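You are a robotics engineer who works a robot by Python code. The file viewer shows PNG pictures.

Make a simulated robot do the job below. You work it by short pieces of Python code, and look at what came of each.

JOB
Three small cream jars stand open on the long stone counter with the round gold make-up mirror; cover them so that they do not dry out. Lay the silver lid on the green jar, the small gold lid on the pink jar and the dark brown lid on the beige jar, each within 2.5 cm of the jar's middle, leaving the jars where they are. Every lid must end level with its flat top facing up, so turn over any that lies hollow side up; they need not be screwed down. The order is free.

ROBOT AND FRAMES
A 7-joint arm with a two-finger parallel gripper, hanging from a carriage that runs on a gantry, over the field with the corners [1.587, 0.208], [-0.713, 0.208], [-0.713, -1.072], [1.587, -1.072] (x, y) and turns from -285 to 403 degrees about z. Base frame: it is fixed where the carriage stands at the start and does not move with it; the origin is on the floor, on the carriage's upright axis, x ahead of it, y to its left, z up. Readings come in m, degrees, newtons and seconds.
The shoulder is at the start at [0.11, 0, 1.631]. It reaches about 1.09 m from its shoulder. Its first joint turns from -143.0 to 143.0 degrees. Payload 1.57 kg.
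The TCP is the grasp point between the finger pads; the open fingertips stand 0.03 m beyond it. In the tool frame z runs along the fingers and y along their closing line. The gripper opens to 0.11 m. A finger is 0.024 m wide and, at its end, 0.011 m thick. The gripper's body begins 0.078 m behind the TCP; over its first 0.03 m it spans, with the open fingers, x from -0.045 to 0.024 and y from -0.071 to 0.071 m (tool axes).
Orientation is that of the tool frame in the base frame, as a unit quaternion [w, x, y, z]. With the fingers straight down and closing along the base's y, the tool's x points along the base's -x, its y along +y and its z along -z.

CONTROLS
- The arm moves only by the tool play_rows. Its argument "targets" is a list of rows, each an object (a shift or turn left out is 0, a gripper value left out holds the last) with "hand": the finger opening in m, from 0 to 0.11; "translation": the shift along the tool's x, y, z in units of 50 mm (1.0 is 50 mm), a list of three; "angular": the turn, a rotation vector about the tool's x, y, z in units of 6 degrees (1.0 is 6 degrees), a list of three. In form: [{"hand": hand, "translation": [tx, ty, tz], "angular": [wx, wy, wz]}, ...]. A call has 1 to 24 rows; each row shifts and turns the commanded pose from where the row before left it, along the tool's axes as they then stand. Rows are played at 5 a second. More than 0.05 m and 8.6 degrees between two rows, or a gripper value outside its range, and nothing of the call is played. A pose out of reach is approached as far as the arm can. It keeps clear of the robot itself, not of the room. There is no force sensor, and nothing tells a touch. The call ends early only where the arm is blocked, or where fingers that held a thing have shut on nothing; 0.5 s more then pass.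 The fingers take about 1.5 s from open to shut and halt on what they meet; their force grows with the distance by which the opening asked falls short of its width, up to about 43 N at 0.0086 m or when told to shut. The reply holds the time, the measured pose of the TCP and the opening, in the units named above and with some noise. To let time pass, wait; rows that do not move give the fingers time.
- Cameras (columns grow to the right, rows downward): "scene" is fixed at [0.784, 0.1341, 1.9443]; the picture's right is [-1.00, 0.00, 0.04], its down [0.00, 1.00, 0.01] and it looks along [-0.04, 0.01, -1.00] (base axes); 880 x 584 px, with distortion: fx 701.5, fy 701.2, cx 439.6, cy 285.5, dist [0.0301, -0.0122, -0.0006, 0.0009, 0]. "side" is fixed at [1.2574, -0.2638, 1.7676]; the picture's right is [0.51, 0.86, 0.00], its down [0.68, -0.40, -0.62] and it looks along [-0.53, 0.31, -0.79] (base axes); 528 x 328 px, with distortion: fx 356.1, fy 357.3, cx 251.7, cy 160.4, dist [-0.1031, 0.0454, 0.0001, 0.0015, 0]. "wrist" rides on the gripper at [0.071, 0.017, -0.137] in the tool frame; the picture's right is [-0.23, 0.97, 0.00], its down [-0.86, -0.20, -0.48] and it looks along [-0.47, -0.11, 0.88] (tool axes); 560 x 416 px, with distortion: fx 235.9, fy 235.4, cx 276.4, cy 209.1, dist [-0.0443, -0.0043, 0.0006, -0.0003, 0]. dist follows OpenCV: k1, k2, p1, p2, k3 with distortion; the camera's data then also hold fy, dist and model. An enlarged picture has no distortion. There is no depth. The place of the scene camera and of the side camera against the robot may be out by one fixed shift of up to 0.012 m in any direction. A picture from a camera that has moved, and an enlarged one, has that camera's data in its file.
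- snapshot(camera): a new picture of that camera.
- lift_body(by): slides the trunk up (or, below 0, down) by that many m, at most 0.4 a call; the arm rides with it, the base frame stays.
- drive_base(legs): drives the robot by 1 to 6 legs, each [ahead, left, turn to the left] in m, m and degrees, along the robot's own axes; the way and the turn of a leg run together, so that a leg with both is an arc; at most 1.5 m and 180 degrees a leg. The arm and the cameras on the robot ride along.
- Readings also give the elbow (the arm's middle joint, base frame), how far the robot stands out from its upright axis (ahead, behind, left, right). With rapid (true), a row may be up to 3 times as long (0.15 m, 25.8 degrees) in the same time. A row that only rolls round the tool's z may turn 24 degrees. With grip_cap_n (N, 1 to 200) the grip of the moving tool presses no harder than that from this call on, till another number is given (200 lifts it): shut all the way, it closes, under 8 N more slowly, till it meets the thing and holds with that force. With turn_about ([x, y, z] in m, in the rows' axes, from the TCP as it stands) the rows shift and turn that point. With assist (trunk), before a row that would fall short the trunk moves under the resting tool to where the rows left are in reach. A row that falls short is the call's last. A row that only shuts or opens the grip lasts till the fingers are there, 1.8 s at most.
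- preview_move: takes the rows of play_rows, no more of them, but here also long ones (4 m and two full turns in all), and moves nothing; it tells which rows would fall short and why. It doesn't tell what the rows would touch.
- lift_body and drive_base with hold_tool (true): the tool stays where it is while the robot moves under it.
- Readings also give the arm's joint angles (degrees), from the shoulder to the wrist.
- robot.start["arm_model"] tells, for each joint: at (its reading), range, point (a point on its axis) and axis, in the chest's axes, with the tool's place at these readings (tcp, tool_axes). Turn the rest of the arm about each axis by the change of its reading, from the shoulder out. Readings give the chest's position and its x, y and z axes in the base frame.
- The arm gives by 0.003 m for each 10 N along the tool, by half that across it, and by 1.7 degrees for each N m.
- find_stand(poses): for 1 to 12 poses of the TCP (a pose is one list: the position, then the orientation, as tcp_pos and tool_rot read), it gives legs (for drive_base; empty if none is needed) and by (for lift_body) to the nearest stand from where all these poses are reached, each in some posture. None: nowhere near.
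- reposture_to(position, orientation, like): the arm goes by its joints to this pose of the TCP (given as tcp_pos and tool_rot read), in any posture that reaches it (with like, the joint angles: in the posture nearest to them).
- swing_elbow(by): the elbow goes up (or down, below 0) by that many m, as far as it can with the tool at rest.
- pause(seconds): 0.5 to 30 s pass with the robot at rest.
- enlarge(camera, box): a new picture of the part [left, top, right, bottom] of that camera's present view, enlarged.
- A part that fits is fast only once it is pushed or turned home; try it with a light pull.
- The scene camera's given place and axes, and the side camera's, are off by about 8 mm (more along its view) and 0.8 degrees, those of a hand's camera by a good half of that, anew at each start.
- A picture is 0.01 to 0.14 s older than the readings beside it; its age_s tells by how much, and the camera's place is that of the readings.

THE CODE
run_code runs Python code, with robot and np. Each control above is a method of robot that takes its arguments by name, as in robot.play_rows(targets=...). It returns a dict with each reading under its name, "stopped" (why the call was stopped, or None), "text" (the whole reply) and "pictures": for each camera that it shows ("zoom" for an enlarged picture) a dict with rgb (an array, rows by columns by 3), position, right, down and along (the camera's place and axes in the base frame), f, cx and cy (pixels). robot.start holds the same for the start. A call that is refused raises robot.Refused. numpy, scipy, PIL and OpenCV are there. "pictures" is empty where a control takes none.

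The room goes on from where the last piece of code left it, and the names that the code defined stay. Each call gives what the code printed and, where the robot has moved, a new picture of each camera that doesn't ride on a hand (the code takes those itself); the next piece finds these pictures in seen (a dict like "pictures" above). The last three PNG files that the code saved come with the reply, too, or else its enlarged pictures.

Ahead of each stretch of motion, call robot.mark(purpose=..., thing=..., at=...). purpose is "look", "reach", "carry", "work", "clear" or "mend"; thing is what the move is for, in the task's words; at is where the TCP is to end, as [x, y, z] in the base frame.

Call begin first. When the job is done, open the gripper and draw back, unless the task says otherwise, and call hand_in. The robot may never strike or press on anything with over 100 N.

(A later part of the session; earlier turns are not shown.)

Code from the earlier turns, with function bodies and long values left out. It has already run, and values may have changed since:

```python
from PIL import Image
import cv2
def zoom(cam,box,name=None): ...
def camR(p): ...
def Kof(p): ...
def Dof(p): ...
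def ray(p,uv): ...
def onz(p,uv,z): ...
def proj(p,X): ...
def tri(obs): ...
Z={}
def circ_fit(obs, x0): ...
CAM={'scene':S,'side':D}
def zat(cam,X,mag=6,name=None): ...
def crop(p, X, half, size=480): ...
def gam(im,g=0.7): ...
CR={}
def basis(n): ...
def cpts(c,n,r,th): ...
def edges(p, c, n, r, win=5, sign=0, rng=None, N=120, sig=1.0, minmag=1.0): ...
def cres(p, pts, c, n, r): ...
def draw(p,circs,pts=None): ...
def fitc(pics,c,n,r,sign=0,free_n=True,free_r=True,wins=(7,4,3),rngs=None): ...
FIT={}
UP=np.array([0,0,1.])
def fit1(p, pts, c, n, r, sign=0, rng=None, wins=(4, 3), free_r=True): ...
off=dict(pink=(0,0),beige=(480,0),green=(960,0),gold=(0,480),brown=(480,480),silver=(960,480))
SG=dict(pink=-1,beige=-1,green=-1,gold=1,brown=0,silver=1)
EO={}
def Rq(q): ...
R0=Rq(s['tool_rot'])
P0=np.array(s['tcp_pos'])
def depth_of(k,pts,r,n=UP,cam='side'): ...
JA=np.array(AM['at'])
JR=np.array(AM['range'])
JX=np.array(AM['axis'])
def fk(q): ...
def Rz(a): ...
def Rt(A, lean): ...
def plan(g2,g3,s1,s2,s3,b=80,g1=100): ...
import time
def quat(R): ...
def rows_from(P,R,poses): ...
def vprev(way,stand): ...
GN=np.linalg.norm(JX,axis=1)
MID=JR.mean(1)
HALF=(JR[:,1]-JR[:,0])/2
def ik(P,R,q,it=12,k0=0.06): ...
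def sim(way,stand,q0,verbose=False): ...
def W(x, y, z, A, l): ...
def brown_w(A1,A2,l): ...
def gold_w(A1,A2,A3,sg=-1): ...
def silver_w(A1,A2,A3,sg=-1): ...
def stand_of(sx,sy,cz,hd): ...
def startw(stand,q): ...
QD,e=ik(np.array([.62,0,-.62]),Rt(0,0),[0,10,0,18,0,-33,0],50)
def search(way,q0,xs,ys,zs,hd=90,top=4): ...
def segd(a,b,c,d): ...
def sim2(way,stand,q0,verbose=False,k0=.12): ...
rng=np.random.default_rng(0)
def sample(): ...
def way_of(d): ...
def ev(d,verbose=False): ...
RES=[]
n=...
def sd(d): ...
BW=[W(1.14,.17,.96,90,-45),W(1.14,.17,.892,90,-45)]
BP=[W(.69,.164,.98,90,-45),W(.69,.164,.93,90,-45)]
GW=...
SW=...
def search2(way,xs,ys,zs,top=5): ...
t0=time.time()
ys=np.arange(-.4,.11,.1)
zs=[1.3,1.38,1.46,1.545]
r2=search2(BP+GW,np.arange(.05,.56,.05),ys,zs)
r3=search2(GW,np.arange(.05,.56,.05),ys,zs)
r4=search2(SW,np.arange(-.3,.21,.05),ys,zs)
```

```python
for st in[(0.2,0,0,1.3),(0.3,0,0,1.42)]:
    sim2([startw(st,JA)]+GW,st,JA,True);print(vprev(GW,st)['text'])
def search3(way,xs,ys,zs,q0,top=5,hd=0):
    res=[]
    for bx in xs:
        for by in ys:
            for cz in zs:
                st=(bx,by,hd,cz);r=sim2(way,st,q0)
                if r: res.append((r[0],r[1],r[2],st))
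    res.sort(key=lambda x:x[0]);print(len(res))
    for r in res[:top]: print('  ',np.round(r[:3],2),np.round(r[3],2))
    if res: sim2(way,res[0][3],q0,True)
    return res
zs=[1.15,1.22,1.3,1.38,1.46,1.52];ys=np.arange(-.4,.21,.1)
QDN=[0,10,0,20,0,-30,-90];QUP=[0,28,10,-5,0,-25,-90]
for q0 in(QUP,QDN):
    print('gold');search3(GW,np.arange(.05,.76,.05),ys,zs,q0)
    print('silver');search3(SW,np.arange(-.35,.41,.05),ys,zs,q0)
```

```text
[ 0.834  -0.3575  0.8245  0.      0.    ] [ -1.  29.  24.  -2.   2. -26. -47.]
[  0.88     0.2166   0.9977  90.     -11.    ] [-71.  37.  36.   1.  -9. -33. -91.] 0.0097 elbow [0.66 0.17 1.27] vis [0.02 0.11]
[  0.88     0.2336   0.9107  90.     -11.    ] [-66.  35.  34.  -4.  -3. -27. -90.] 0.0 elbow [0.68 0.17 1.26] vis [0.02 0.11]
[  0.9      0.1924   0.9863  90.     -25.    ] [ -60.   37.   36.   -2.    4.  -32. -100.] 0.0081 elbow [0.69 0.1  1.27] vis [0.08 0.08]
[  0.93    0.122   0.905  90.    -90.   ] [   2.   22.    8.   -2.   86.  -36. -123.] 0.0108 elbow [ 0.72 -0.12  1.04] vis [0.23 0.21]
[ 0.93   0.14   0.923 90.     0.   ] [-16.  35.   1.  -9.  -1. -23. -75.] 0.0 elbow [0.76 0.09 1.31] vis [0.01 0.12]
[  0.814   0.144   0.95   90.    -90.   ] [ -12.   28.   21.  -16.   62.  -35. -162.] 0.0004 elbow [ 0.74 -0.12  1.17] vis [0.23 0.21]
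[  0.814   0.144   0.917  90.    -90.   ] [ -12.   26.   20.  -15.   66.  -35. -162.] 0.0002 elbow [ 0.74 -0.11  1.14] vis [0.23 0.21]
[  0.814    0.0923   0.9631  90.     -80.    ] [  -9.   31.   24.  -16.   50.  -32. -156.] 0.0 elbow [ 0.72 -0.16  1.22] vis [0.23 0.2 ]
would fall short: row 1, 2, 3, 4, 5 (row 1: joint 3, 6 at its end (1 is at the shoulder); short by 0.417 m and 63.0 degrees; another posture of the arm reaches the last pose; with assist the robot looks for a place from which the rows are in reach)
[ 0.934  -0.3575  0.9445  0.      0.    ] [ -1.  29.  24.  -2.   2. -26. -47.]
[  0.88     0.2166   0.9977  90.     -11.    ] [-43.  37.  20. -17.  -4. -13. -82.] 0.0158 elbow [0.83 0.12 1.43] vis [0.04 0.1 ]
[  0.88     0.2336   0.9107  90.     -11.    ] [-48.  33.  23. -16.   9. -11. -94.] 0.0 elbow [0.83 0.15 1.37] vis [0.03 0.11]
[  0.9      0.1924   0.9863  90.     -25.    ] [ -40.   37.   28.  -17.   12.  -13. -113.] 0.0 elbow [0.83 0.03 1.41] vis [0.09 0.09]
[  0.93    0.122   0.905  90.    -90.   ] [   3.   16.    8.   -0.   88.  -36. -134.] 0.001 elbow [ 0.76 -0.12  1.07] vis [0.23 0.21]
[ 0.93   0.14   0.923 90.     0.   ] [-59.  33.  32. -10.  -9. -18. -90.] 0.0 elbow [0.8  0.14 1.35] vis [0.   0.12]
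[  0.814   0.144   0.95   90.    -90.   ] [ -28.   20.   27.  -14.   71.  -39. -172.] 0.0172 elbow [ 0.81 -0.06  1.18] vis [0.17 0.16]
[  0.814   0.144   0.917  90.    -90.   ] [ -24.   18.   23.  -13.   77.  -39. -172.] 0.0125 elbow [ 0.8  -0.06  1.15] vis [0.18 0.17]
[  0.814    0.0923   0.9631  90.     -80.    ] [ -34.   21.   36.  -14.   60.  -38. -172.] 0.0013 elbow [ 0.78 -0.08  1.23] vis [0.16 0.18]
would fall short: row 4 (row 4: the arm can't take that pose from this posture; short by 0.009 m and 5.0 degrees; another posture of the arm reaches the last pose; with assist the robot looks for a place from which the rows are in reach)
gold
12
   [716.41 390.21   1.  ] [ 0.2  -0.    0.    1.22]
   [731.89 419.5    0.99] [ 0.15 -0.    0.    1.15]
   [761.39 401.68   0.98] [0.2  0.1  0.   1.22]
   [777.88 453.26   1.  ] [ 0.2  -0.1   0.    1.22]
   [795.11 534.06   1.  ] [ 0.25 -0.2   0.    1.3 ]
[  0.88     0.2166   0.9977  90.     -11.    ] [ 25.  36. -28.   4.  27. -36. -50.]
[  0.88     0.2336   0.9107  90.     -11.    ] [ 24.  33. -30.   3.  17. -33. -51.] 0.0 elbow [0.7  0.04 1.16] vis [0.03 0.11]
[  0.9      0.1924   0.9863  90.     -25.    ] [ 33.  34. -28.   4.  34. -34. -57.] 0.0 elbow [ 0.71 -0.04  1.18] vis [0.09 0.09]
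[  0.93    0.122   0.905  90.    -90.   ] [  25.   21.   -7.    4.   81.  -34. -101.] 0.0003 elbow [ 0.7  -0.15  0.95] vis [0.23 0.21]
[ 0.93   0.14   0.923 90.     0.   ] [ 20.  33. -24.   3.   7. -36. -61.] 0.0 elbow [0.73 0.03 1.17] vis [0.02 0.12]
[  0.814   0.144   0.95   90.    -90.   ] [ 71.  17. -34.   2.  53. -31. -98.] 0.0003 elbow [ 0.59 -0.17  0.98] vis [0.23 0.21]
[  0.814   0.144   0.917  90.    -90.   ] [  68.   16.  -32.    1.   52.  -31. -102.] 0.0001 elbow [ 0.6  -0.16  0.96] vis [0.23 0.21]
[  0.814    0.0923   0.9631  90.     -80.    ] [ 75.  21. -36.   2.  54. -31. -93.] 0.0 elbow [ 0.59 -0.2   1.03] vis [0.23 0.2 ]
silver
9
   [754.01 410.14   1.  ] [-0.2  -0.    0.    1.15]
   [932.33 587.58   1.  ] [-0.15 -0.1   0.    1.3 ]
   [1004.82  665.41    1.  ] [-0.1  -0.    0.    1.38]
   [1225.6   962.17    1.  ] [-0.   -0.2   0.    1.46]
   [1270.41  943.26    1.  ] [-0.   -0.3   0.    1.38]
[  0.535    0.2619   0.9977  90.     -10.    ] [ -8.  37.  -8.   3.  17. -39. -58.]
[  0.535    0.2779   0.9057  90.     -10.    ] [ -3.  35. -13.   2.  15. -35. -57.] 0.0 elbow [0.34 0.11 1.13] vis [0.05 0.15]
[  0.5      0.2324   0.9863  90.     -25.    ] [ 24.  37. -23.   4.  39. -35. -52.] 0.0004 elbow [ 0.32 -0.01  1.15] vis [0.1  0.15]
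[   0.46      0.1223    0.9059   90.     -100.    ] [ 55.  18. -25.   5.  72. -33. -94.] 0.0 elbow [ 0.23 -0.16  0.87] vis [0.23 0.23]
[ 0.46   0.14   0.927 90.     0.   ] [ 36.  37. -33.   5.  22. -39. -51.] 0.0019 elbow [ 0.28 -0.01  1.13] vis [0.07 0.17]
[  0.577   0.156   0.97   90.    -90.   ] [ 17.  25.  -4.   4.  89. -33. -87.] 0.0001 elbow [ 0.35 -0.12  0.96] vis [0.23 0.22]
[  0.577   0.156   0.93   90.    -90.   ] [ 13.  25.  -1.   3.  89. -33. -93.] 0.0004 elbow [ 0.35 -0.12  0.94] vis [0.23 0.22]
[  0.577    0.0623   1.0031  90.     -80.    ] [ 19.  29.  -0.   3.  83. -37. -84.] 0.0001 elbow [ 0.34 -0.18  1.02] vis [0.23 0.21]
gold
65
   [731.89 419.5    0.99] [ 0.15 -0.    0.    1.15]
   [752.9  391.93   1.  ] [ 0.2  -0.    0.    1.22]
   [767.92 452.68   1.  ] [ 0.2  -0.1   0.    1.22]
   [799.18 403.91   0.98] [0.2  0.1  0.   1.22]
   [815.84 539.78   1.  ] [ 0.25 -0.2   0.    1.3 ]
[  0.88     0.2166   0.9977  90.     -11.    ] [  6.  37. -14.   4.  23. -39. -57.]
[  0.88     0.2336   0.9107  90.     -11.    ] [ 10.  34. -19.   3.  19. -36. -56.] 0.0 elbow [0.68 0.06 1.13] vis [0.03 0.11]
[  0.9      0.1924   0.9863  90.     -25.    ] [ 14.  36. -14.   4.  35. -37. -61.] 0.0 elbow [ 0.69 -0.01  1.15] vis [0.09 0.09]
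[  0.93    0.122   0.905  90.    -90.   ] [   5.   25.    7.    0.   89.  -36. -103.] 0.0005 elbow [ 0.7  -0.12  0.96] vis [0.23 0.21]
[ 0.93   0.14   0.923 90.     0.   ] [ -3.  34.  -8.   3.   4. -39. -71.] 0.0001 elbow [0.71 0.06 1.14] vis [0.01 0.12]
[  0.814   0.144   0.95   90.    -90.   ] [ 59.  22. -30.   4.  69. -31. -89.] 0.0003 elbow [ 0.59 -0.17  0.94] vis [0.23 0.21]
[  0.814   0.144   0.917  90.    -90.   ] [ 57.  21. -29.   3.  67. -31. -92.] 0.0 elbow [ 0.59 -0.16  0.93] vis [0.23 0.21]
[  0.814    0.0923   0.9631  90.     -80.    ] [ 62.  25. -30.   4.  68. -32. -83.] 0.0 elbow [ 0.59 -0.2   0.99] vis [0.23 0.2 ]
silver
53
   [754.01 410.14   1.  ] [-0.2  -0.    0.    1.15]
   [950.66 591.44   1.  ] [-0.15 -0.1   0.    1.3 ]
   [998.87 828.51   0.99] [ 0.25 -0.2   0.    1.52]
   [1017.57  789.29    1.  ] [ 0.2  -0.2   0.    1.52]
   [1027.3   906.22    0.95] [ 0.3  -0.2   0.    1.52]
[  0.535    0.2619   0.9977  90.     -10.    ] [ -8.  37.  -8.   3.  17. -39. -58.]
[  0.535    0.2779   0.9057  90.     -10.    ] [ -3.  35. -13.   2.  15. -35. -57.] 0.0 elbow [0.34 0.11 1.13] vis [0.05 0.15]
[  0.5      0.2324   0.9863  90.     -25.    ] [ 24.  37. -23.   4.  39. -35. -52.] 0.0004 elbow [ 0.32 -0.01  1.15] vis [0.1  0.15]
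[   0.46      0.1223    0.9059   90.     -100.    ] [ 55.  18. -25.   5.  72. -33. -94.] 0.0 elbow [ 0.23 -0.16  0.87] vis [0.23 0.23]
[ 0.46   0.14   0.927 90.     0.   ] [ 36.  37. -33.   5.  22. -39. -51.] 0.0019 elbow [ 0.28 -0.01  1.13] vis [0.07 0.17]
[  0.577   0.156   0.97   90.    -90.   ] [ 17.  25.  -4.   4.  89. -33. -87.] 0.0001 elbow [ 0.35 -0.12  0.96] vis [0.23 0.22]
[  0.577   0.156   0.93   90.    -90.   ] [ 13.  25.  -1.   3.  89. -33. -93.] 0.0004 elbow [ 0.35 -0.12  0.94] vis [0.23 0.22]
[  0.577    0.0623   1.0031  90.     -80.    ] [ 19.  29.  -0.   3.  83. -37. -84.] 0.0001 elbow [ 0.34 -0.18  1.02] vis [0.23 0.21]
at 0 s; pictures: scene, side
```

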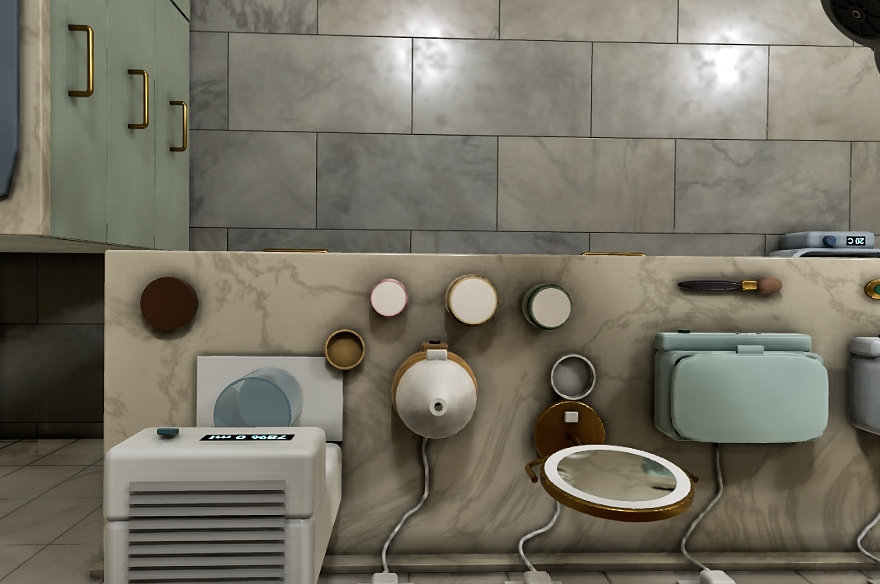

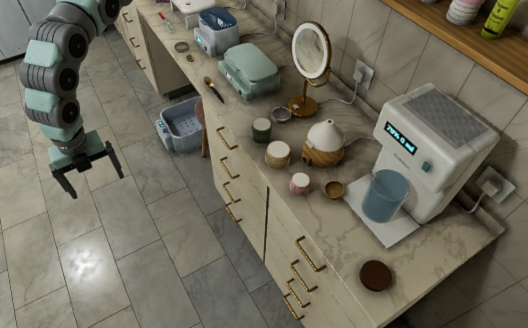

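```python
def search4(way,xs,ys,zs,q0s,top=4,hd=90,verbose=True):
    res=[]
    for sx in xs:
        for sy in ys:
            for cz in zs:
                for q0 in q0s:
                    st=stand_of(sx,sy,cz,hd);az=np.degrees(np.arctan2(way[0][1]-sy,way[0][0]-sx))
                    q=np.array(q0,float);q[0]+=hd-az;q[6]+=az-way[0][3]
                    r=sim2(way,st,q)
                    if r: res.append((r[1]+1500*max(0,r[2]-.75),r[1],r[2],st,q,(sx,sy)))
    res.sort(key=lambda x:x[0]);print(len(res))
    for r in res[:top]: print('  ',np.round(r[:3],2),np.round(r[3],2))
    if res and verbose: sim2(way,res[0][3],res[0][4],True)
    return res
zs=[1.3,1.38,1.45,1.52];ys=np.arange(-.55,-.09,.05)
t0=time.time()
for q0 in([0,28,0,-5,0,-20,0],[0,14,0,16,0,-30,0]):
    print('gold');search4(GW,np.arange(.5,1.21,.1),ys,zs,[q0])
    print('silver');search4(SW,np.arange(.3,.91,.1),ys,zs,[q0])
    print('all');search4(BW+BP+GW+SW,np.arange(.65,.91,.05),ys,zs,[q0])
print(time.time()-t0)
```

```text
031  90.     -80.    ] [-81.  -3.  24.  32. -35. -37.  78.] 0.0 elbow [ 0.81 -0.18  0.99] vis [0.23 0.21]
all
1
   [2708.34 2333.34    1.  ] [ 0.7  -0.41 90.    1.52]
[  1.14     0.1573   0.9727  90.     -45.    ] [ 91.  23. -20.  -5.  45. -11. -91.]
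[  1.14     0.1573   0.9047  90.     -45.    ] [ 82.  19. -13.  -2.  44. -13. -94.] 0.0 elbow [ 1.07 -0.16  1.23] vis [0.17 0.08]
[  0.69     0.1513   0.9927  90.     -45.    ] [ 94.  10. -36. -15.  33.  13. -89.] 0.0002 elbow [ 0.89 -0.09  1.24] vis [0.16 0.09]
[  0.69     0.1513   0.9427  90.     -45.    ] [ 89.   9. -32. -13.  25.  12. -85.] 0.0001 elbow [ 0.89 -0.09  1.21] vis [0.16 0.09]
[  0.88     0.2166   0.9977  90.     -11.    ] [  73.   26.  -33.  -14.  151.    7. -162.] 0.0001 elbow [ 0.93 -0.01  1.37] vis [0.03 0.1 ]
[  0.88     0.2336   0.9107  90.     -11.    ] [  57.   23.  -21.  -13.  135.    5. -156.] 0.0001 elbow [0.94 0.03 1.3 ] vis [0.03 0.09]
[  0.9      0.1924   0.9863  90.     -25.    ] [  85.   24.  -34.  -14.  111.    2. -135.] 0.0 elbow [ 0.98 -0.06  1.35] vis [0.09 0.08]
[  0.93    0.122   0.905  90.    -90.   ] [ 105.    2.  -12.    4.   68.  -24. -150.] 0.0002 elbow [ 0.84 -0.25  1.07] vis [0.23 0.21]
[ 0.93   0.14   0.923 90.     0.   ] [ 69.   8. -32.  14. -56. -32. -37.] 0.0001 elbow [ 0.79 -0.04  1.21] vis [0.03 0.12]
[  0.814   0.144   0.95   90.    -90.   ] [  95.   -6.  -14.   15.   62.  -27. -135.] 0.0002 elbow [ 0.67 -0.21  1.09] vis [0.23 0.21]
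[  0.814   0.144   0.917  90.    -90.   ] [  96.   -4.  -12.   11.   68.  -25. -145.] 0.0 elbow [ 0.7  -0.22  1.08] vis [0.23 0.21]
[  0.814    0.0923   0.9631  90.     -80.    ] [  87.   -8.  -12.   23.   58.  -28. -113.] 0.0 elbow [ 0.62 -0.23  1.1 ] vis [0.23 0.2 ]
[  0.535    0.2619   0.9977  90.     -10.    ] [ 17.  13. -30.  14. -47. -34.  12.] 0.0 elbow [ 0.58 -0.01  1.23] vis [0.06 0.15]
[  0.535    0.2779   0.9057  90.     -10.    ] [  8.  15. -20.  12. -32. -29.  18.] 0.0 elbow [0.6  0.02 1.19] vis [0.05 0.15]
[  0.5      0.2324   0.9863  90.     -25.    ] [ 11.   8. -34.  18. -65. -27.   6.] 0.0 elbow [ 0.52 -0.1   1.22] vis [0.1  0.15]
[   0.46      0.1223    0.9059   90.     -100.    ] [ -75.    4.    1.    3. -107.  -30.  156.] 0.0001 elbow [ 0.55 -0.22  1.05] vis [0.23 0.23]
[ 0.46   0.14   0.927 90.     0.   ] [ -3.  10. -25.  19. -45. -36.  15.] 0.0 elbow [ 0.52 -0.09  1.17] vis [0.07 0.15]
[  0.577   0.156   0.97   90.    -90.   ] [  5.  -3. -20.  21. -45.   5.   5.] 0.0001 elbow [ 0.57 -0.27  1.11] vis [0.23 0.22]
[  0.577   0.156   0.93   90.    -90.   ] [ 12.  -3. -18.  17. -36.   8.  -3.] 0.0002 elbow [ 0.58 -0.24  1.1 ] vis [0.23 0.22]
[  0.577    0.0623   1.0031  90.     -80.    ] [-16.  -7. -23.  28. -62.  -1.  19.] 0.0 elbow [ 0.55 -0.38  1.15] vis [0.23 0.21]
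gold
113
   [900.03 687.63   0.89] [ 1.2  -0.26 90.    1.52]
   [923.54 652.35   0.93] [ 1.   -0.41 90.    1.52]
   [925.21 654.02   0.93] [ 1.   -0.36 90.    1.52]
   [926.34 710.92   0.89] [ 1.2  -0.31 90.    1.52]
[  0.88     0.2166   0.9977  90.     -11.    ] [-25.   9. -28.  25. -63. -37.  16.]
[  0.88     0.2336   0.9107  90.     -11.    ] [-22.   8. -23.  21. -49. -33.  25.] 0.0 elbow [ 0.98 -0.02  1.14] vis [0.03 0.02]
[  0.9      0.1924   0.9863  90.     -25.    ] [-36.   6. -28.  28. -71. -31.  14.] 0.0 elbow [ 0.95 -0.13  1.17] vis [0.09 0.03]
[  0.93    0.122   0.905  90.    -90.   ] [ -85.    1.   -7.   12. -104.  -32.  130.] 0.0 elbow [ 1.1  -0.17  1.05] vis [0.23 0.  ]
[ 0.93   0.14   0.923 90.     0.   ] [-15.   3. -32.  24. -65. -34.  10.] 0.0 elbow [ 0.97 -0.09  1.19] vis [0.03 0.03]
[  0.814   0.144   0.95   90.    -90.   ] [ -84.    6.   -6.   11. -101.  -31.  120.] 0.0001 elbow [ 1.01 -0.16  1.06] vis [0.23 0.03]
[  0.814   0.144   0.917  90.    -90.   ] [-88.   7.  -4.   7. -95. -32. 132.] 0.0 elbow [ 0.98 -0.15  1.07] vis [0.23 0.03]
[  0.814    0.0923   0.9631  90.     -80.    ] [ -83.    4.  -12.   15. -102.  -31.  104.] 0.0003 elbow [ 1.03 -0.2   1.07] vis [0.23 0.04]
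silver
80
   [951.14 599.94   0.98] [ 0.9  -0.21 90.    1.45]
   [985.66 729.99   0.92] [ 0.6  -0.41 90.    1.52]
   [987.41 626.75   0.99] [ 0.9  -0.26 90.    1.45]
   [994.89 666.02   0.97] [ 0.8  -0.26 90.    1.45]
[  0.535    0.2619   0.9977  90.     -10.    ] [-24.  12. -33.  23. -70. -39.  22.]
[  0.535    0.2779   0.9057  90.     -10.    ] [-23.  10. -27.  20. -56. -36.  28.] 0.0 elbow [0.65 0.03 1.11] vis [0.05 0.01]
[  0.5      0.2324   0.9863  90.     -25.    ] [-39.  11. -31.  24. -78. -34.  29.] 0.0 elbow [ 0.61 -0.07  1.14] vis [0.1  0.03]
[   0.46      0.1223    0.9059   90.     -100.    ] [-98.  10.  -4.   4. -94. -36. 133.] 0.0003 elbow [ 0.63 -0.14  1.02] vis [0.23 0.06]
[ 0.46   0.14   0.927 90.     0.   ] [-32.  10. -31.  20. -57. -38.  43.] 0.0 elbow [ 0.62 -0.03  1.14] vis [0.05 0.01]
[  0.577   0.156   0.97   90.    -90.   ] [ -85.    1.  -11.   20. -113.  -30.   96.] 0.0 elbow [ 0.79 -0.16  0.99] vis [0.23 0.07]
[  0.577   0.156   0.93   90.    -90.   ] [ -85.    1.  -10.   17. -110.  -31.  105.] 0.0001 elbow [ 0.79 -0.15  0.99] vis [0.23 0.07]
[  0.577    0.0623   1.0031  90.     -80.    ] [ -92.    2.  -20.   23. -120.  -31.   84.] 0.0001 elbow [ 0.8  -0.24  1.03] vis [0.23 0.03]
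all
28
   [2276.98 1901.98    1.  ] [ 0.65 -0.41 90.    1.45]
   [2312.81 1942.28    1.  ] [ 0.65 -0.46 90.    1.45]
   [2327.63 1952.63    1.  ] [ 0.65 -0.51 90.    1.38]
   [2356.19 1981.19    1.  ] [ 0.65 -0.31 90.    1.52]
[  1.14     0.1573   0.9727  90.     -45.    ] [ 67.  15.  -4.  19.  32. -32. -51.]
[  1.14     0.1573   0.9047  90.     -45.    ] [ 65.  14.  -3.  16.  35. -28. -59.] 0.0004 elbow [ 0.96 -0.16  1.07] vis [0.17 0.08]
[  0.69     0.1513   0.9927  90.     -45.    ] [ 14.   3. -25.  37. -32. -35. -50.] 0.0002 elbow [ 0.51 -0.14  1.07] vis [0.16 0.14]
[  0.69     0.1513   0.9427  90.     -45.    ] [ 21.  -0. -24.  34. -20. -31. -48.] 0.0 elbow [ 0.52 -0.17  1.06] vis [0.16 0.14]
[  0.88     0.2166   0.9977  90.     -11.    ] [ 56.  13. -32.  20. -48. -39. -40.] 0.0 elbow [0.73 0.   1.17] vis [0.03 0.12]
[  0.88     0.2336   0.9107  90.     -11.    ] [ 53.  13. -26.  17. -36. -35. -34.] 0.0005 elbow [ 0.75 -0.01  1.13] vis [0.03 0.11]
[  0.9      0.1924   0.9863  90.     -25.    ] [ 61.   9. -34.  24. -47. -36. -57.] 0.0 elbow [ 0.7  -0.03  1.16] vis [0.09 0.09]
[  0.93    0.122   0.905  90.    -90.   ] [ 105.   -0.  -16.   14.   55.  -28. -120.] 0.0 elbow [ 0.75 -0.21  1.01] vis [0.23 0.21]
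[ 0.93   0.14   0.923 90.     0.   ] [ 60.  12. -28.  19. -49. -39. -47.] 0.0 elbow [ 0.76 -0.02  1.13] vis [0.02 0.12]
[  0.814   0.144   0.95   90.    -90.   ] [  93.   -7.  -18.   21.   53.  -30. -116.] 0.0001 elbow [ 0.62 -0.17  1.04] vis [0.23 0.21]
[  0.814   0.144   0.917  90.    -90.   ] [  93.   -6.  -15.   18.   59.  -28. -121.] 0.0002 elbow [ 0.63 -0.19  1.02] vis [0.23 0.21]
[  0.814    0.0923   0.9631  90.     -80.    ] [ 85.  -7. -15.  27.  51. -31. -96.] 0.0001 elbow [ 0.59 -0.2   1.04] vis [0.23 0.2 ]
[  0.535    0.2619   0.9977  90.     -10.    ] [ 18.  14. -32.  19. -53. -38.  -1.] 0.0 elbow [ 0.53 -0.01  1.17] vis [0.06 0.15]
[  0.535    0.2779   0.9057  90.     -10.    ] [ 15.  13. -25.  16. -40. -34.   5.] 0.0 elbow [0.55 0.   1.13] vis [0.05 0.15]
[  0.5      0.2324   0.9863  90.     -25.    ] [  8.   9. -35.  23. -67. -31. -10.] 0.0003 elbow [ 0.46 -0.1   1.16] vis [0.1  0.15]
[   0.46      0.1223    0.9059   90.     -100.    ] [  5.  -3. -19.  17. -25.  13. -17.] 0.0 elbow [ 0.52 -0.26  1.03] vis [0.23 0.22]
[ 0.46   0.14   0.927 90.     0.   ] [  9.   9. -34.  20. -64. -37.   1.] 0.0001 elbow [ 0.47 -0.09  1.16] vis [0.07 0.16]
[  0.577   0.156   0.97   90.    -90.   ] [ -5.  -4. -10.  29.  -2.  -4. -18.] 0.0 elbow [ 0.59 -0.31  1.  ] vis [0.23 0.22]
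[  0.577   0.156   0.93   90.    -90.   ] [ -4.  -4.  -9.  27.  -1.  -1. -16.] 0.0 elbow [ 0.6  -0.3   0.99] vis [0.23 0.22]
[  0.577    0.0623   1.0031  90.     -80.    ] [-12.  -9. -16.  35.  -3. -10. -25.] 0.0002 elbow [ 0.56 -0.4   1.05] vis [0.23 0.21]
23.443515062332153
at 0 s; pictures: none, as the robot has not moved
```

```python
def stand_for(sx,sy,cz,tgt):
    # heading so that the hand, in the start posture, lies on the way to tgt
    hd=np.degrees(np.arctan2(tgt[1]-sy,tgt[0]-sx))+34.3
    return stand_of(sx,sy,cz,hd)
import re
def code_of(r):
    t=r.get('would fall short')
    if not t or not re.match(r'row \d',str(t)): return '  ok '
    m=re.match(r'row (\d+)',t);j=re.search(r'joint ([\d, ]+) at',t)
    return ('%s:%s'%(m.group(1),j.group(1).replace(', ','') if j else 'x')).rjust(5)
t0=time.time()
GWs=[GW[i] for i in(0,1,2,3,4,5,6)]
for cz in(1.35,1.45,1.545):
    print('cz',cz,'sx',np.arange(.4,1.11,.1))
    for sy in(-.15,-.25,-.35,-.45):
        print(sy,' '.join(code_of(vprev(GWs,stand_for(sx,sy,cz,(.88,.1)))) if np.hypot(sx-.88,sy-.19)<.69 else '    -' for sx in np.arange(.4,1.11,.1)),round(time.time()-t0))
```

```text
cz 1.35 sx [0.4 0.5 0.6 0.7 0.8 0.9 1.  1.1]
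-0.15  1:36  1:36  1:36  3:34  1:36  1:36  1:46  1:36 5
-0.25   ok   1:36  1:36  1:36  1:36  1:36  1:36  1:36 11
-0.35     -   ok    ok   1:36  1:36  1:36  1:36  5:36 17
-0.45     -     -     -   ok    ok    ok    ok    ok  22
cz 1.45 sx [0.4 0.5 0.6 0.7 0.8 0.9 1.  1.1]
-0.15   4:x   ok    ok   3:34  1:34  1:34  3:34  3:34 28
-0.25   4:x   ok    ok    ok   4:34  3:34  4:34   ok  37
-0.35     -   ok    ok    ok    ok    ok    ok    ok  45
-0.45     -     -     -   ok    ok    ok    ok    2:x 49
cz 1.545 sx [0.4 0.5 0.6 0.7 0.8 0.9 1.  1.1]
-0.15   4:x   4:x   ok    ok   3:34  3:34  3:34   ok  57
-0.25   2:x   4:x   ok    ok    ok    ok    ok    ok  66
-0.35     -   2:x   4:x   ok    ok    ok    ok    ok  74
-0.45     -     -     -   2:x   2:x   2:x   2:x   2:x 77
at 0 s; pictures: scene, side
```

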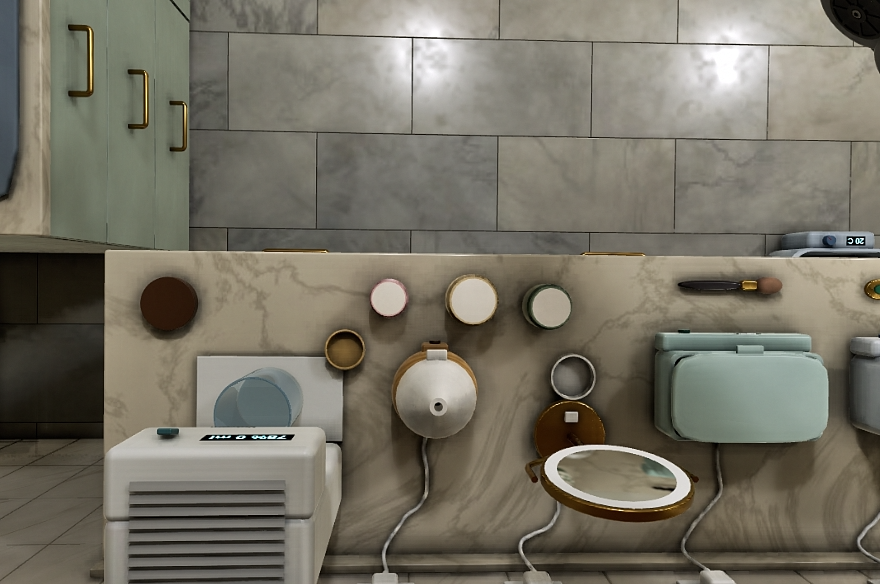

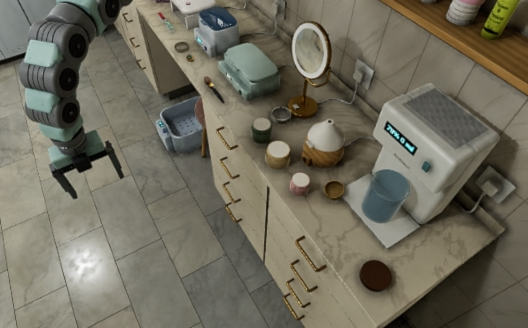

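```python
t0=time.time()
ALL=BW+[BW[0]]+BP+GWs+SW[:7]
xs=np.arange(.65,.91,.05)
for cz in(1.42,1.48,1.545):
    print('cz',cz,'sx',xs)
    for sy in(-.22,-.28,-.34,-.40):
        print(sy,' '.join(code_of(vprev(ALL,stand_for(sx,sy,cz,(1.14,.05)))) for sx in xs),round(time.time()-t0))
```

```text
cz 1.42 sx [0.65 0.7  0.75 0.8  0.85 0.9 ]
-0.22  4:34  4:34  4:34  4:34  4:34  4:34 9
-0.28  4:34  4:34  4:34  4:34  4:34  4:34 18
-0.34  4:34  4:34  4:34  4:34  4:34  4:34 25
-0.4   ok    ok    ok   14:x  14:x  13:x 44
cz 1.48 sx [0.65 0.7  0.75 0.8  0.85 0.9 ]
-0.22  4:34  4:34   4:4   4:4   4:4   4:4 53
-0.28   4:4   4:4   4:4   4:4   4:4   4:4 62
-0.34   ok    ok    ok    ok   14:x  14:x 83
-0.4   ok   14:x  14:x  14:x  13:x  13:x 99
cz 1.545 sx [0.65 0.7  0.75 0.8  0.85 0.9 ]
-0.22   4:4   4:4   4:4  16:x  16:x  16:x 112
-0.28   ok   16:x  16:x  16:x  16:x  14:x 139
-0.34   2:x  16:x  16:x  14:x  14:x  14:x 162
-0.4   2:x  14:x  14:x  13:x  13:x  13:x 183
at 0 s; pictures: scene, side
```

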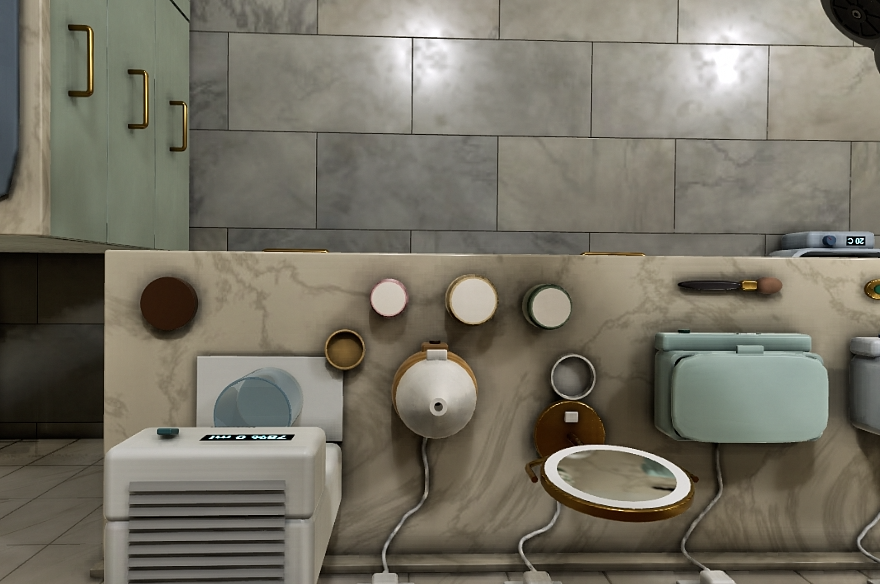

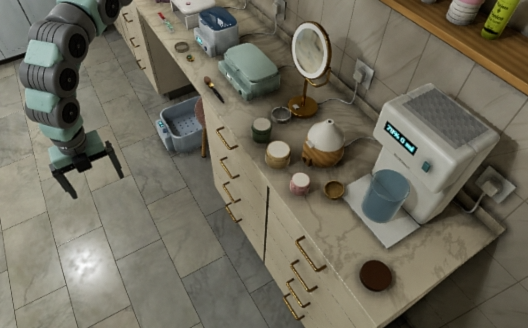

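```python
ST=stand_of(.70,-.365,1.455,77)
print(ST,vprev(ALL,ST)['text'])
th=np.radians(77);Vm=lambda a:np.array([[np.sin(a),-(1-np.cos(a))],[1-np.cos(a),np.sin(a)]])
vv=np.linalg.solve(Vm(th)/th,np.array(ST[:2]));print(vv)
for t in np.linspace(0,1,6):
    b_=Vm(th*t)/th@vv;print(b_,b_+(Rz(77*t)@P0)[:2],'| if straight',vv*t+(Rz(77*t)@P0)[:2])
ims=[]
X=P0+R0@[0,0,-.11];Z['gb']=zat('side',X,4);q=crop(Z['gb'],X,.11,800);GB0=q;Image.fromarray(gam(q['rgb'])).save('a.png')
W0=zoom('wrist',[100,120,460,330],'b.png')
```

```text
(np.float64(0.6752553840221748), np.float64(-0.4721807071263759), 77, 1.455) every row is in reach
[ 0.2531 -0.8526]
[0. 0.] [ 0.6346 -0.3585] | if straight [ 0.6346 -0.3585]
[ 0.0728 -0.1617] [ 0.7798 -0.3388] | if straight [ 0.7576 -0.3476]
[ 0.1859 -0.2983] [ 0.9146 -0.2813] | if straight [ 0.8299 -0.324 ]
[ 0.3313 -0.3999] [ 1.0293 -0.19  ] | if straight [ 0.8499 -0.3017]
[ 0.4984 -0.4593] [ 1.1156 -0.0716] | if straight [ 0.8197 -0.2944]
[ 0.6753 -0.4722] [1.1673 0.0655] | if straight [ 0.7452 -0.3149]
at 0 s; pictures: scene, side, a.png, b.png
```

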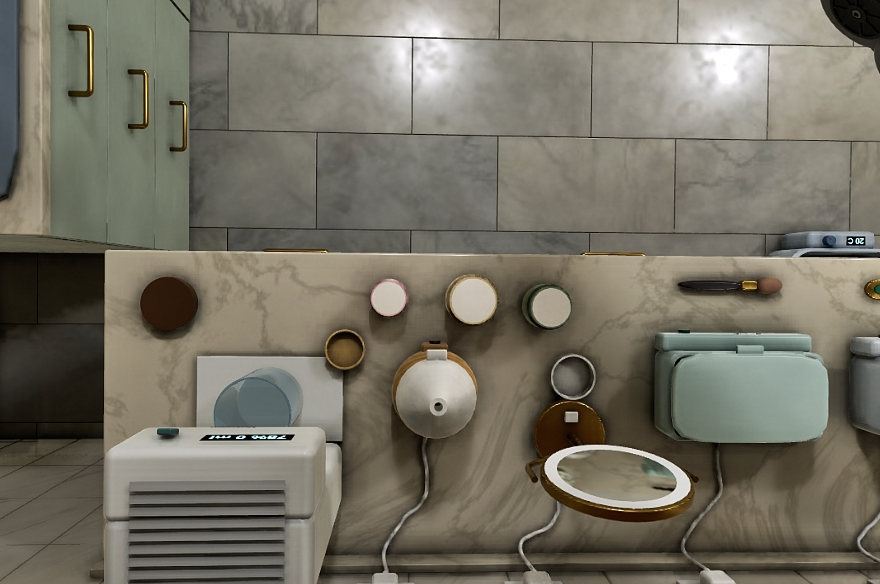

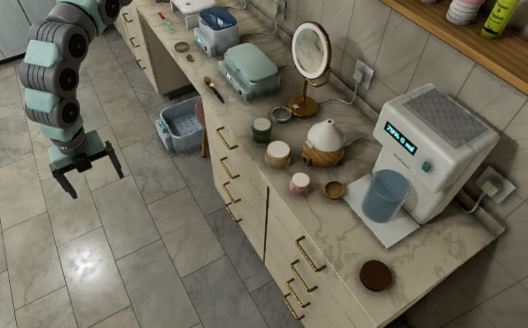

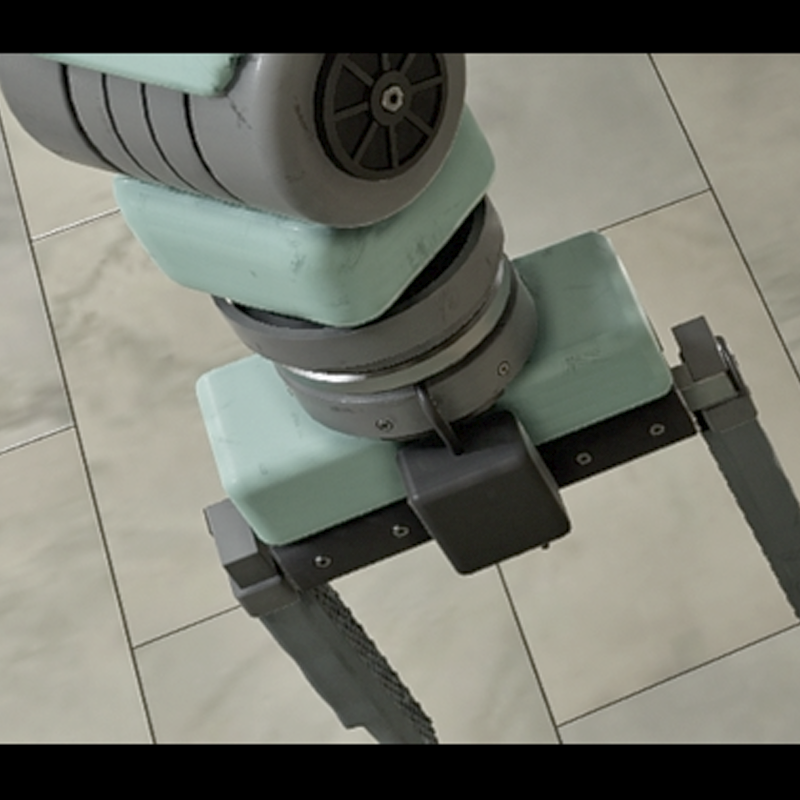

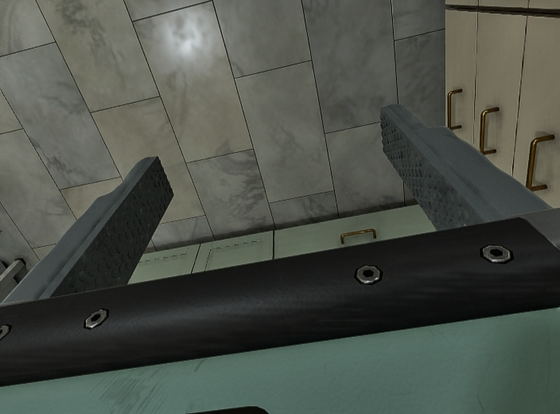

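```python
robot.mark(purpose='reach',thing='dark brown lid',at=[1.167,0.066,1.07])
r=robot.drive_base(legs=[[float(vv[0]),float(vv[1]),77.0]]);print(r['text']);last=r
w=robot.snapshot(camera='wrist');print(w['text']);Image.fromarray(w['pictures']['wrist']['rgb']).save('a.png')
```

```text
t: 4.8
tcp_pos: [1.1642, 0.0697, 1.0706]
tool_rot: [0.0, -0.629, 0.777, 0.0]
grip_width: 0.1101
joint angles: [-3.8, 28.1, 25.5, -1.1, 4.5, -27.4, -47.6]
elbow: [0.9843, -0.0333, 1.4155]
trunk travel left (down, up): [-0.484, 0.111]
robot x, y, heading: [0.6793, -0.4754, 77.8]
stands out: [0.7, 0.14, 0.124, 0.429]
chest position: [0.6807, -0.4746, 1.5456]
chest axes: [[0.2097, 0.9778, -0.0001], [-0.9778, 0.2097, 0.0], [0.0, 0.0001, 1.0]]
cut short: leg 1
taken
at 5 s; pictures: scene, side, a.png
```

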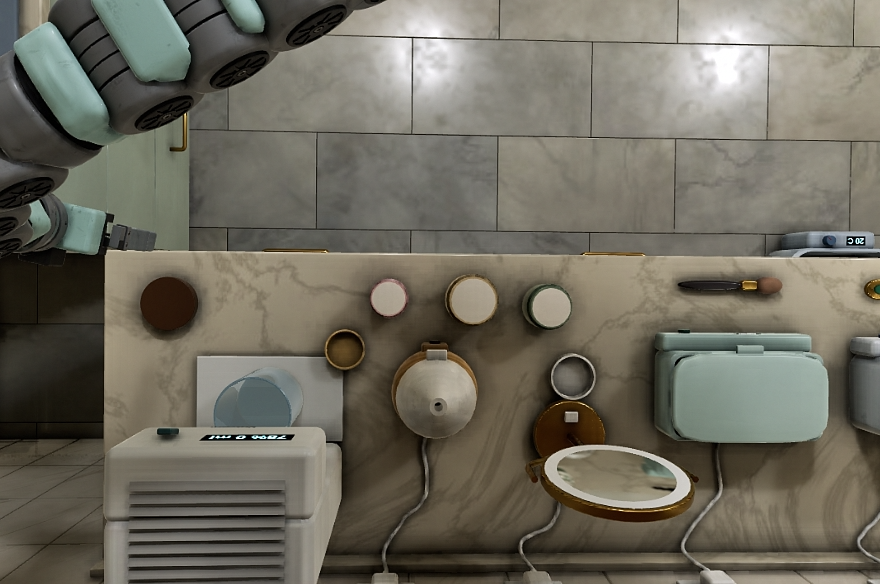

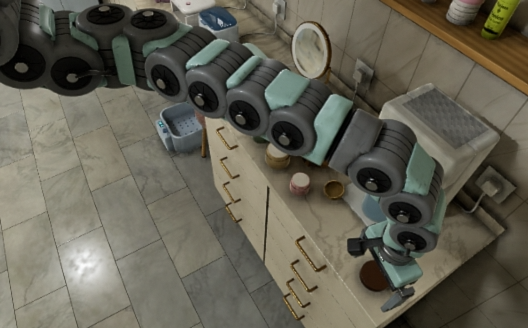

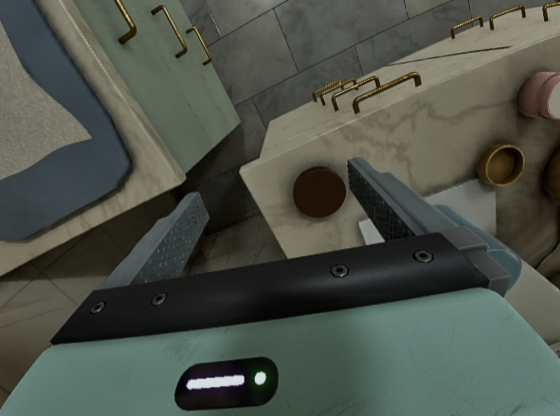

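```python
ws=[robot.snapshot(camera='wrist') for _ in range(6)]
print(ws[0].keys())
for w in ws: p=w['pictures']['wrist'];print(p['position'],p['right'],p['along'])
def wzoom(X,half=.06,size=480):
    p=robot.snapshot(camera='wrist')['pictures']['wrist'];u,v=proj(p,X)[0];d=np.dot(np.array(X)-p['position'],p['along'])
    h=max(half*p['f']/d*1.15,30);w_=h*560/416
    box=[int(max(0,u-w_)),int(max(0,v-h)),int(min(560,u+w_)),int(min(416,v+h))]
    return crop(zoom('wrist',box),X,half,size)
W1={k:wzoom(FIT[k][0],.07) for k in('brown','gold','pink')}
Image.fromarray(np.hstack([draw(W1[k],[(FIT[k][0],FIT[k][1] if k=='gold' else UP,FIT[k][2])]) for k in W1])).save('a.png')
P1=np.array(last['tcp_pos']);R1=Rq(last['tool_rot'])
X=P1+R1@[0,0,-.05]
GB1={c_:crop(zat(c_,X,2.8),X,.12,800) for c_ in CAM}
Image.fromarray(np.hstack([gam(GB1[c_]['rgb']) for c_ in CAM])).save('b.png')
```

```text
dict_keys(['stopped', 'text', 'taken', 'pictures'])
[1.1335 0.0024 1.2073] [-0.9048  0.426  -0.0012] [ 0.2043  0.4315 -0.8787]
[1.1335 0.0024 1.2073] [-0.9048  0.426  -0.0012] [ 0.2043  0.4315 -0.8787]
[1.1335 0.0024 1.2073] [-0.9048  0.426  -0.0012] [ 0.2043  0.4315 -0.8787]
[1.1335 0.0024 1.2073] [-0.9048  0.426  -0.0012] [ 0.2043  0.4315 -0.8787]
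[1.1335 0.0024 1.2073] [-0.9048  0.426  -0.0012] [ 0.2043  0.4315 -0.8787]
[1.1335 0.0024 1.2073] [-0.9048  0.426  -0.0012] [ 0.2043  0.4315 -0.8787]
at 5 s; pictures: a.png, b.png
```

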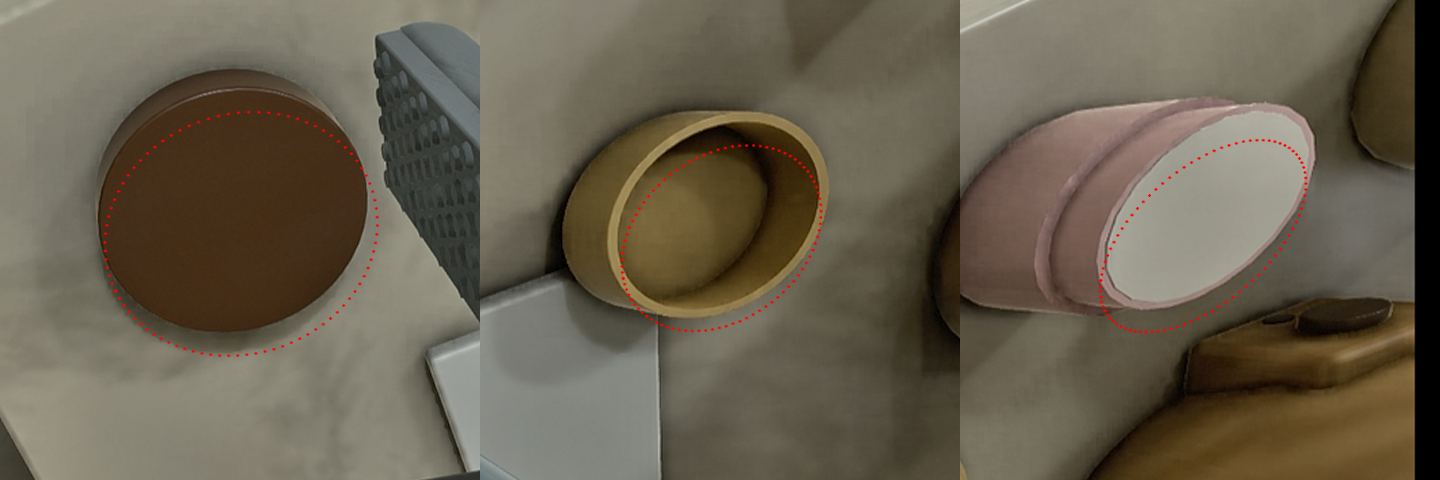

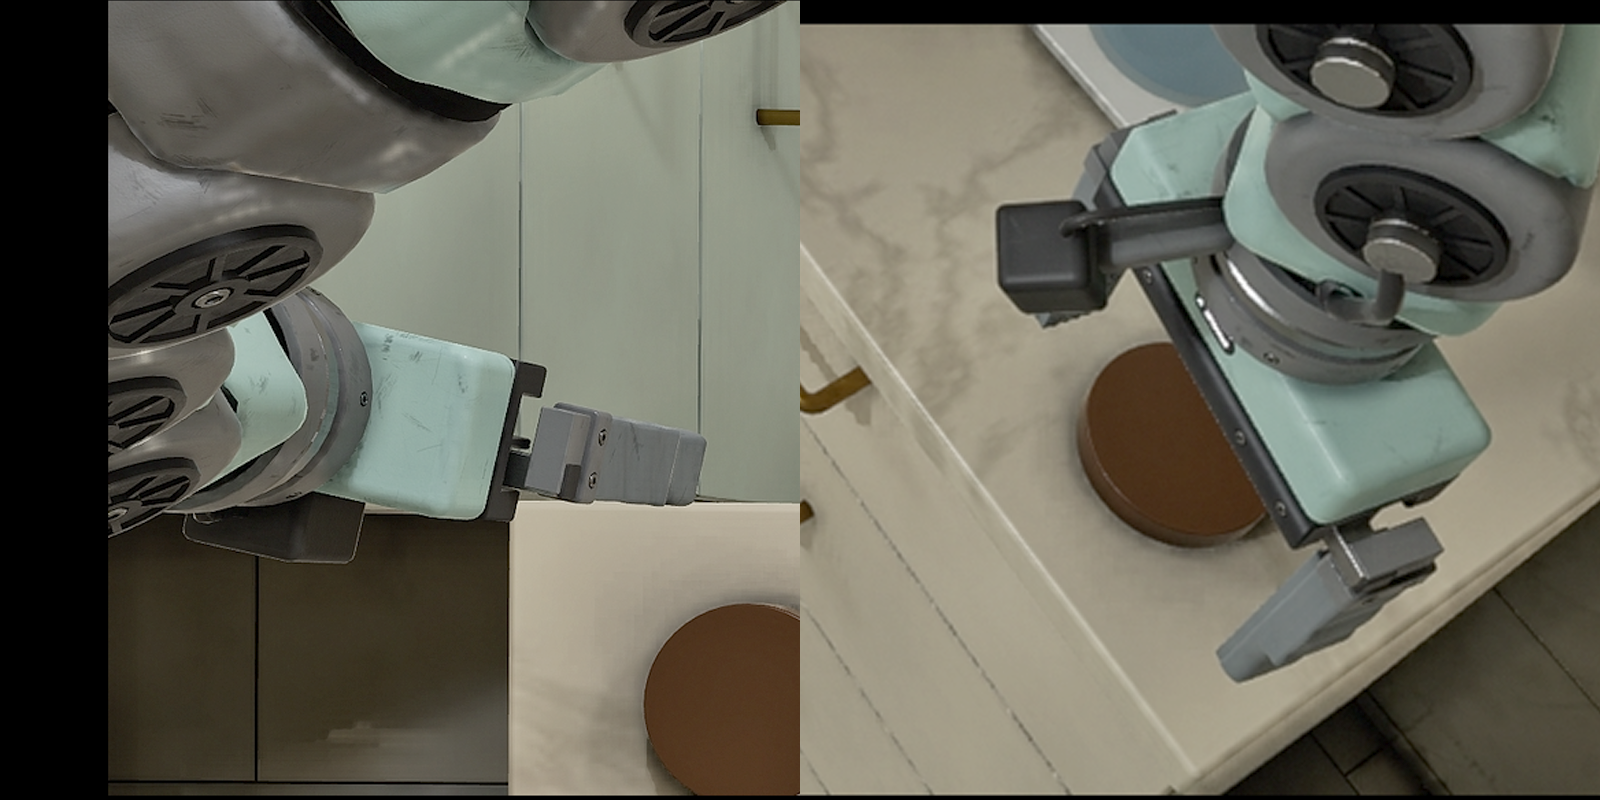

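```python
def pose_of(r): return np.array(r['tcp_pos']),Rq(r['tool_rot'])
POSES={0:(P0,R0),1:(P1,R1)}
COBS=[(k,cam,None,CR[k,cam],EO[k,cam]) for k in off for cam in CAM]  # (object, camera, pose id, picture, edge points)
ims=[]
for k,o_,pts in[('brown',0,[(101,218),(367,200),(243,88),(222,331)]),('gold',480,[(618,245),(820,190),(742,122),(690,305)]),('pink',960,[(1107,262),(1308,155),(1265,111),(1150,302)])]:
    E,c_,r_=fit1(W1[k],np.array(pts)-[o_,0],FIT[k][0],FIT[k][1] if k=='gold' else UP,FIT[k][2],SG[k]);COBS.append((k,'wrist',1,W1[k],E));ims.append(draw(W1[k],[],E));print(k,c_,r_)
robot.mark(purpose='reach',thing='dark brown lid',at=[1.164,0.07,0.98])
last=robot.lift_body(by=-0.09);print(last['text']);POSES[2]=pose_of(last)
sh=np.array([0,-.007,0])
W2={k:wzoom(FIT[k][0]+sh,.07) for k in('brown',)}
ims.append(draw(W2['brown'],[(FIT['brown'][0]+sh,UP,.0392)]))
Image.fromarray(np.vstack([np.hstack(ims[:2]),np.hstack(ims[2:])])).save('a.png')
WA=zoom('wrist',[70,180,250,325]);WB=zoom('wrist',[290,145,470,290])
Image.fromarray(np.hstack([gam(WA['rgb']),gam(WB['rgb'])])).save('b.png')
X=POSES[2][0]+POSES[2][1]@[0,0,-.04]
GB2={c_:crop(zat(c_,X,3),X,.11,800) for c_ in CAM}
Image.fromarray(np.hstack([gam(GB2[c_]['rgb']) for c_ in CAM])).save('c.png')
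```

```text
brown [1.1391 0.1639 0.8911] 0.038885300059833164
gold [0.8779 0.2316 0.8955] 0.027147045232327315
pink [0.8089 0.156  0.9142] 0.02442549968900208
t: 6.5
tcp_pos: [1.1641, 0.0709, 0.9803]
tool_rot: [0.0, -0.629, 0.777, 0.0]
grip_width: 0.1101
joint angles: [-3.9, 28.1, 25.6, -1.1, 4.5, -27.4, -47.7]
elbow: [0.9847, -0.0345, 1.3245]
trunk travel left (down, up): [-0.394, 0.201]
robot x, y, heading: [0.6795, -0.4754, 77.8]
stands out: [0.7, 0.14, 0.124, 0.429]
chest position: [0.6812, -0.4753, 1.457]
chest axes: [[0.2096, 0.9778, -0.0001], [-0.9778, 0.2096, 0.0], [0.0, 0.0001, 1.0]]
at 6 s; pictures: scene, side, a.png, b.png, c.png
```

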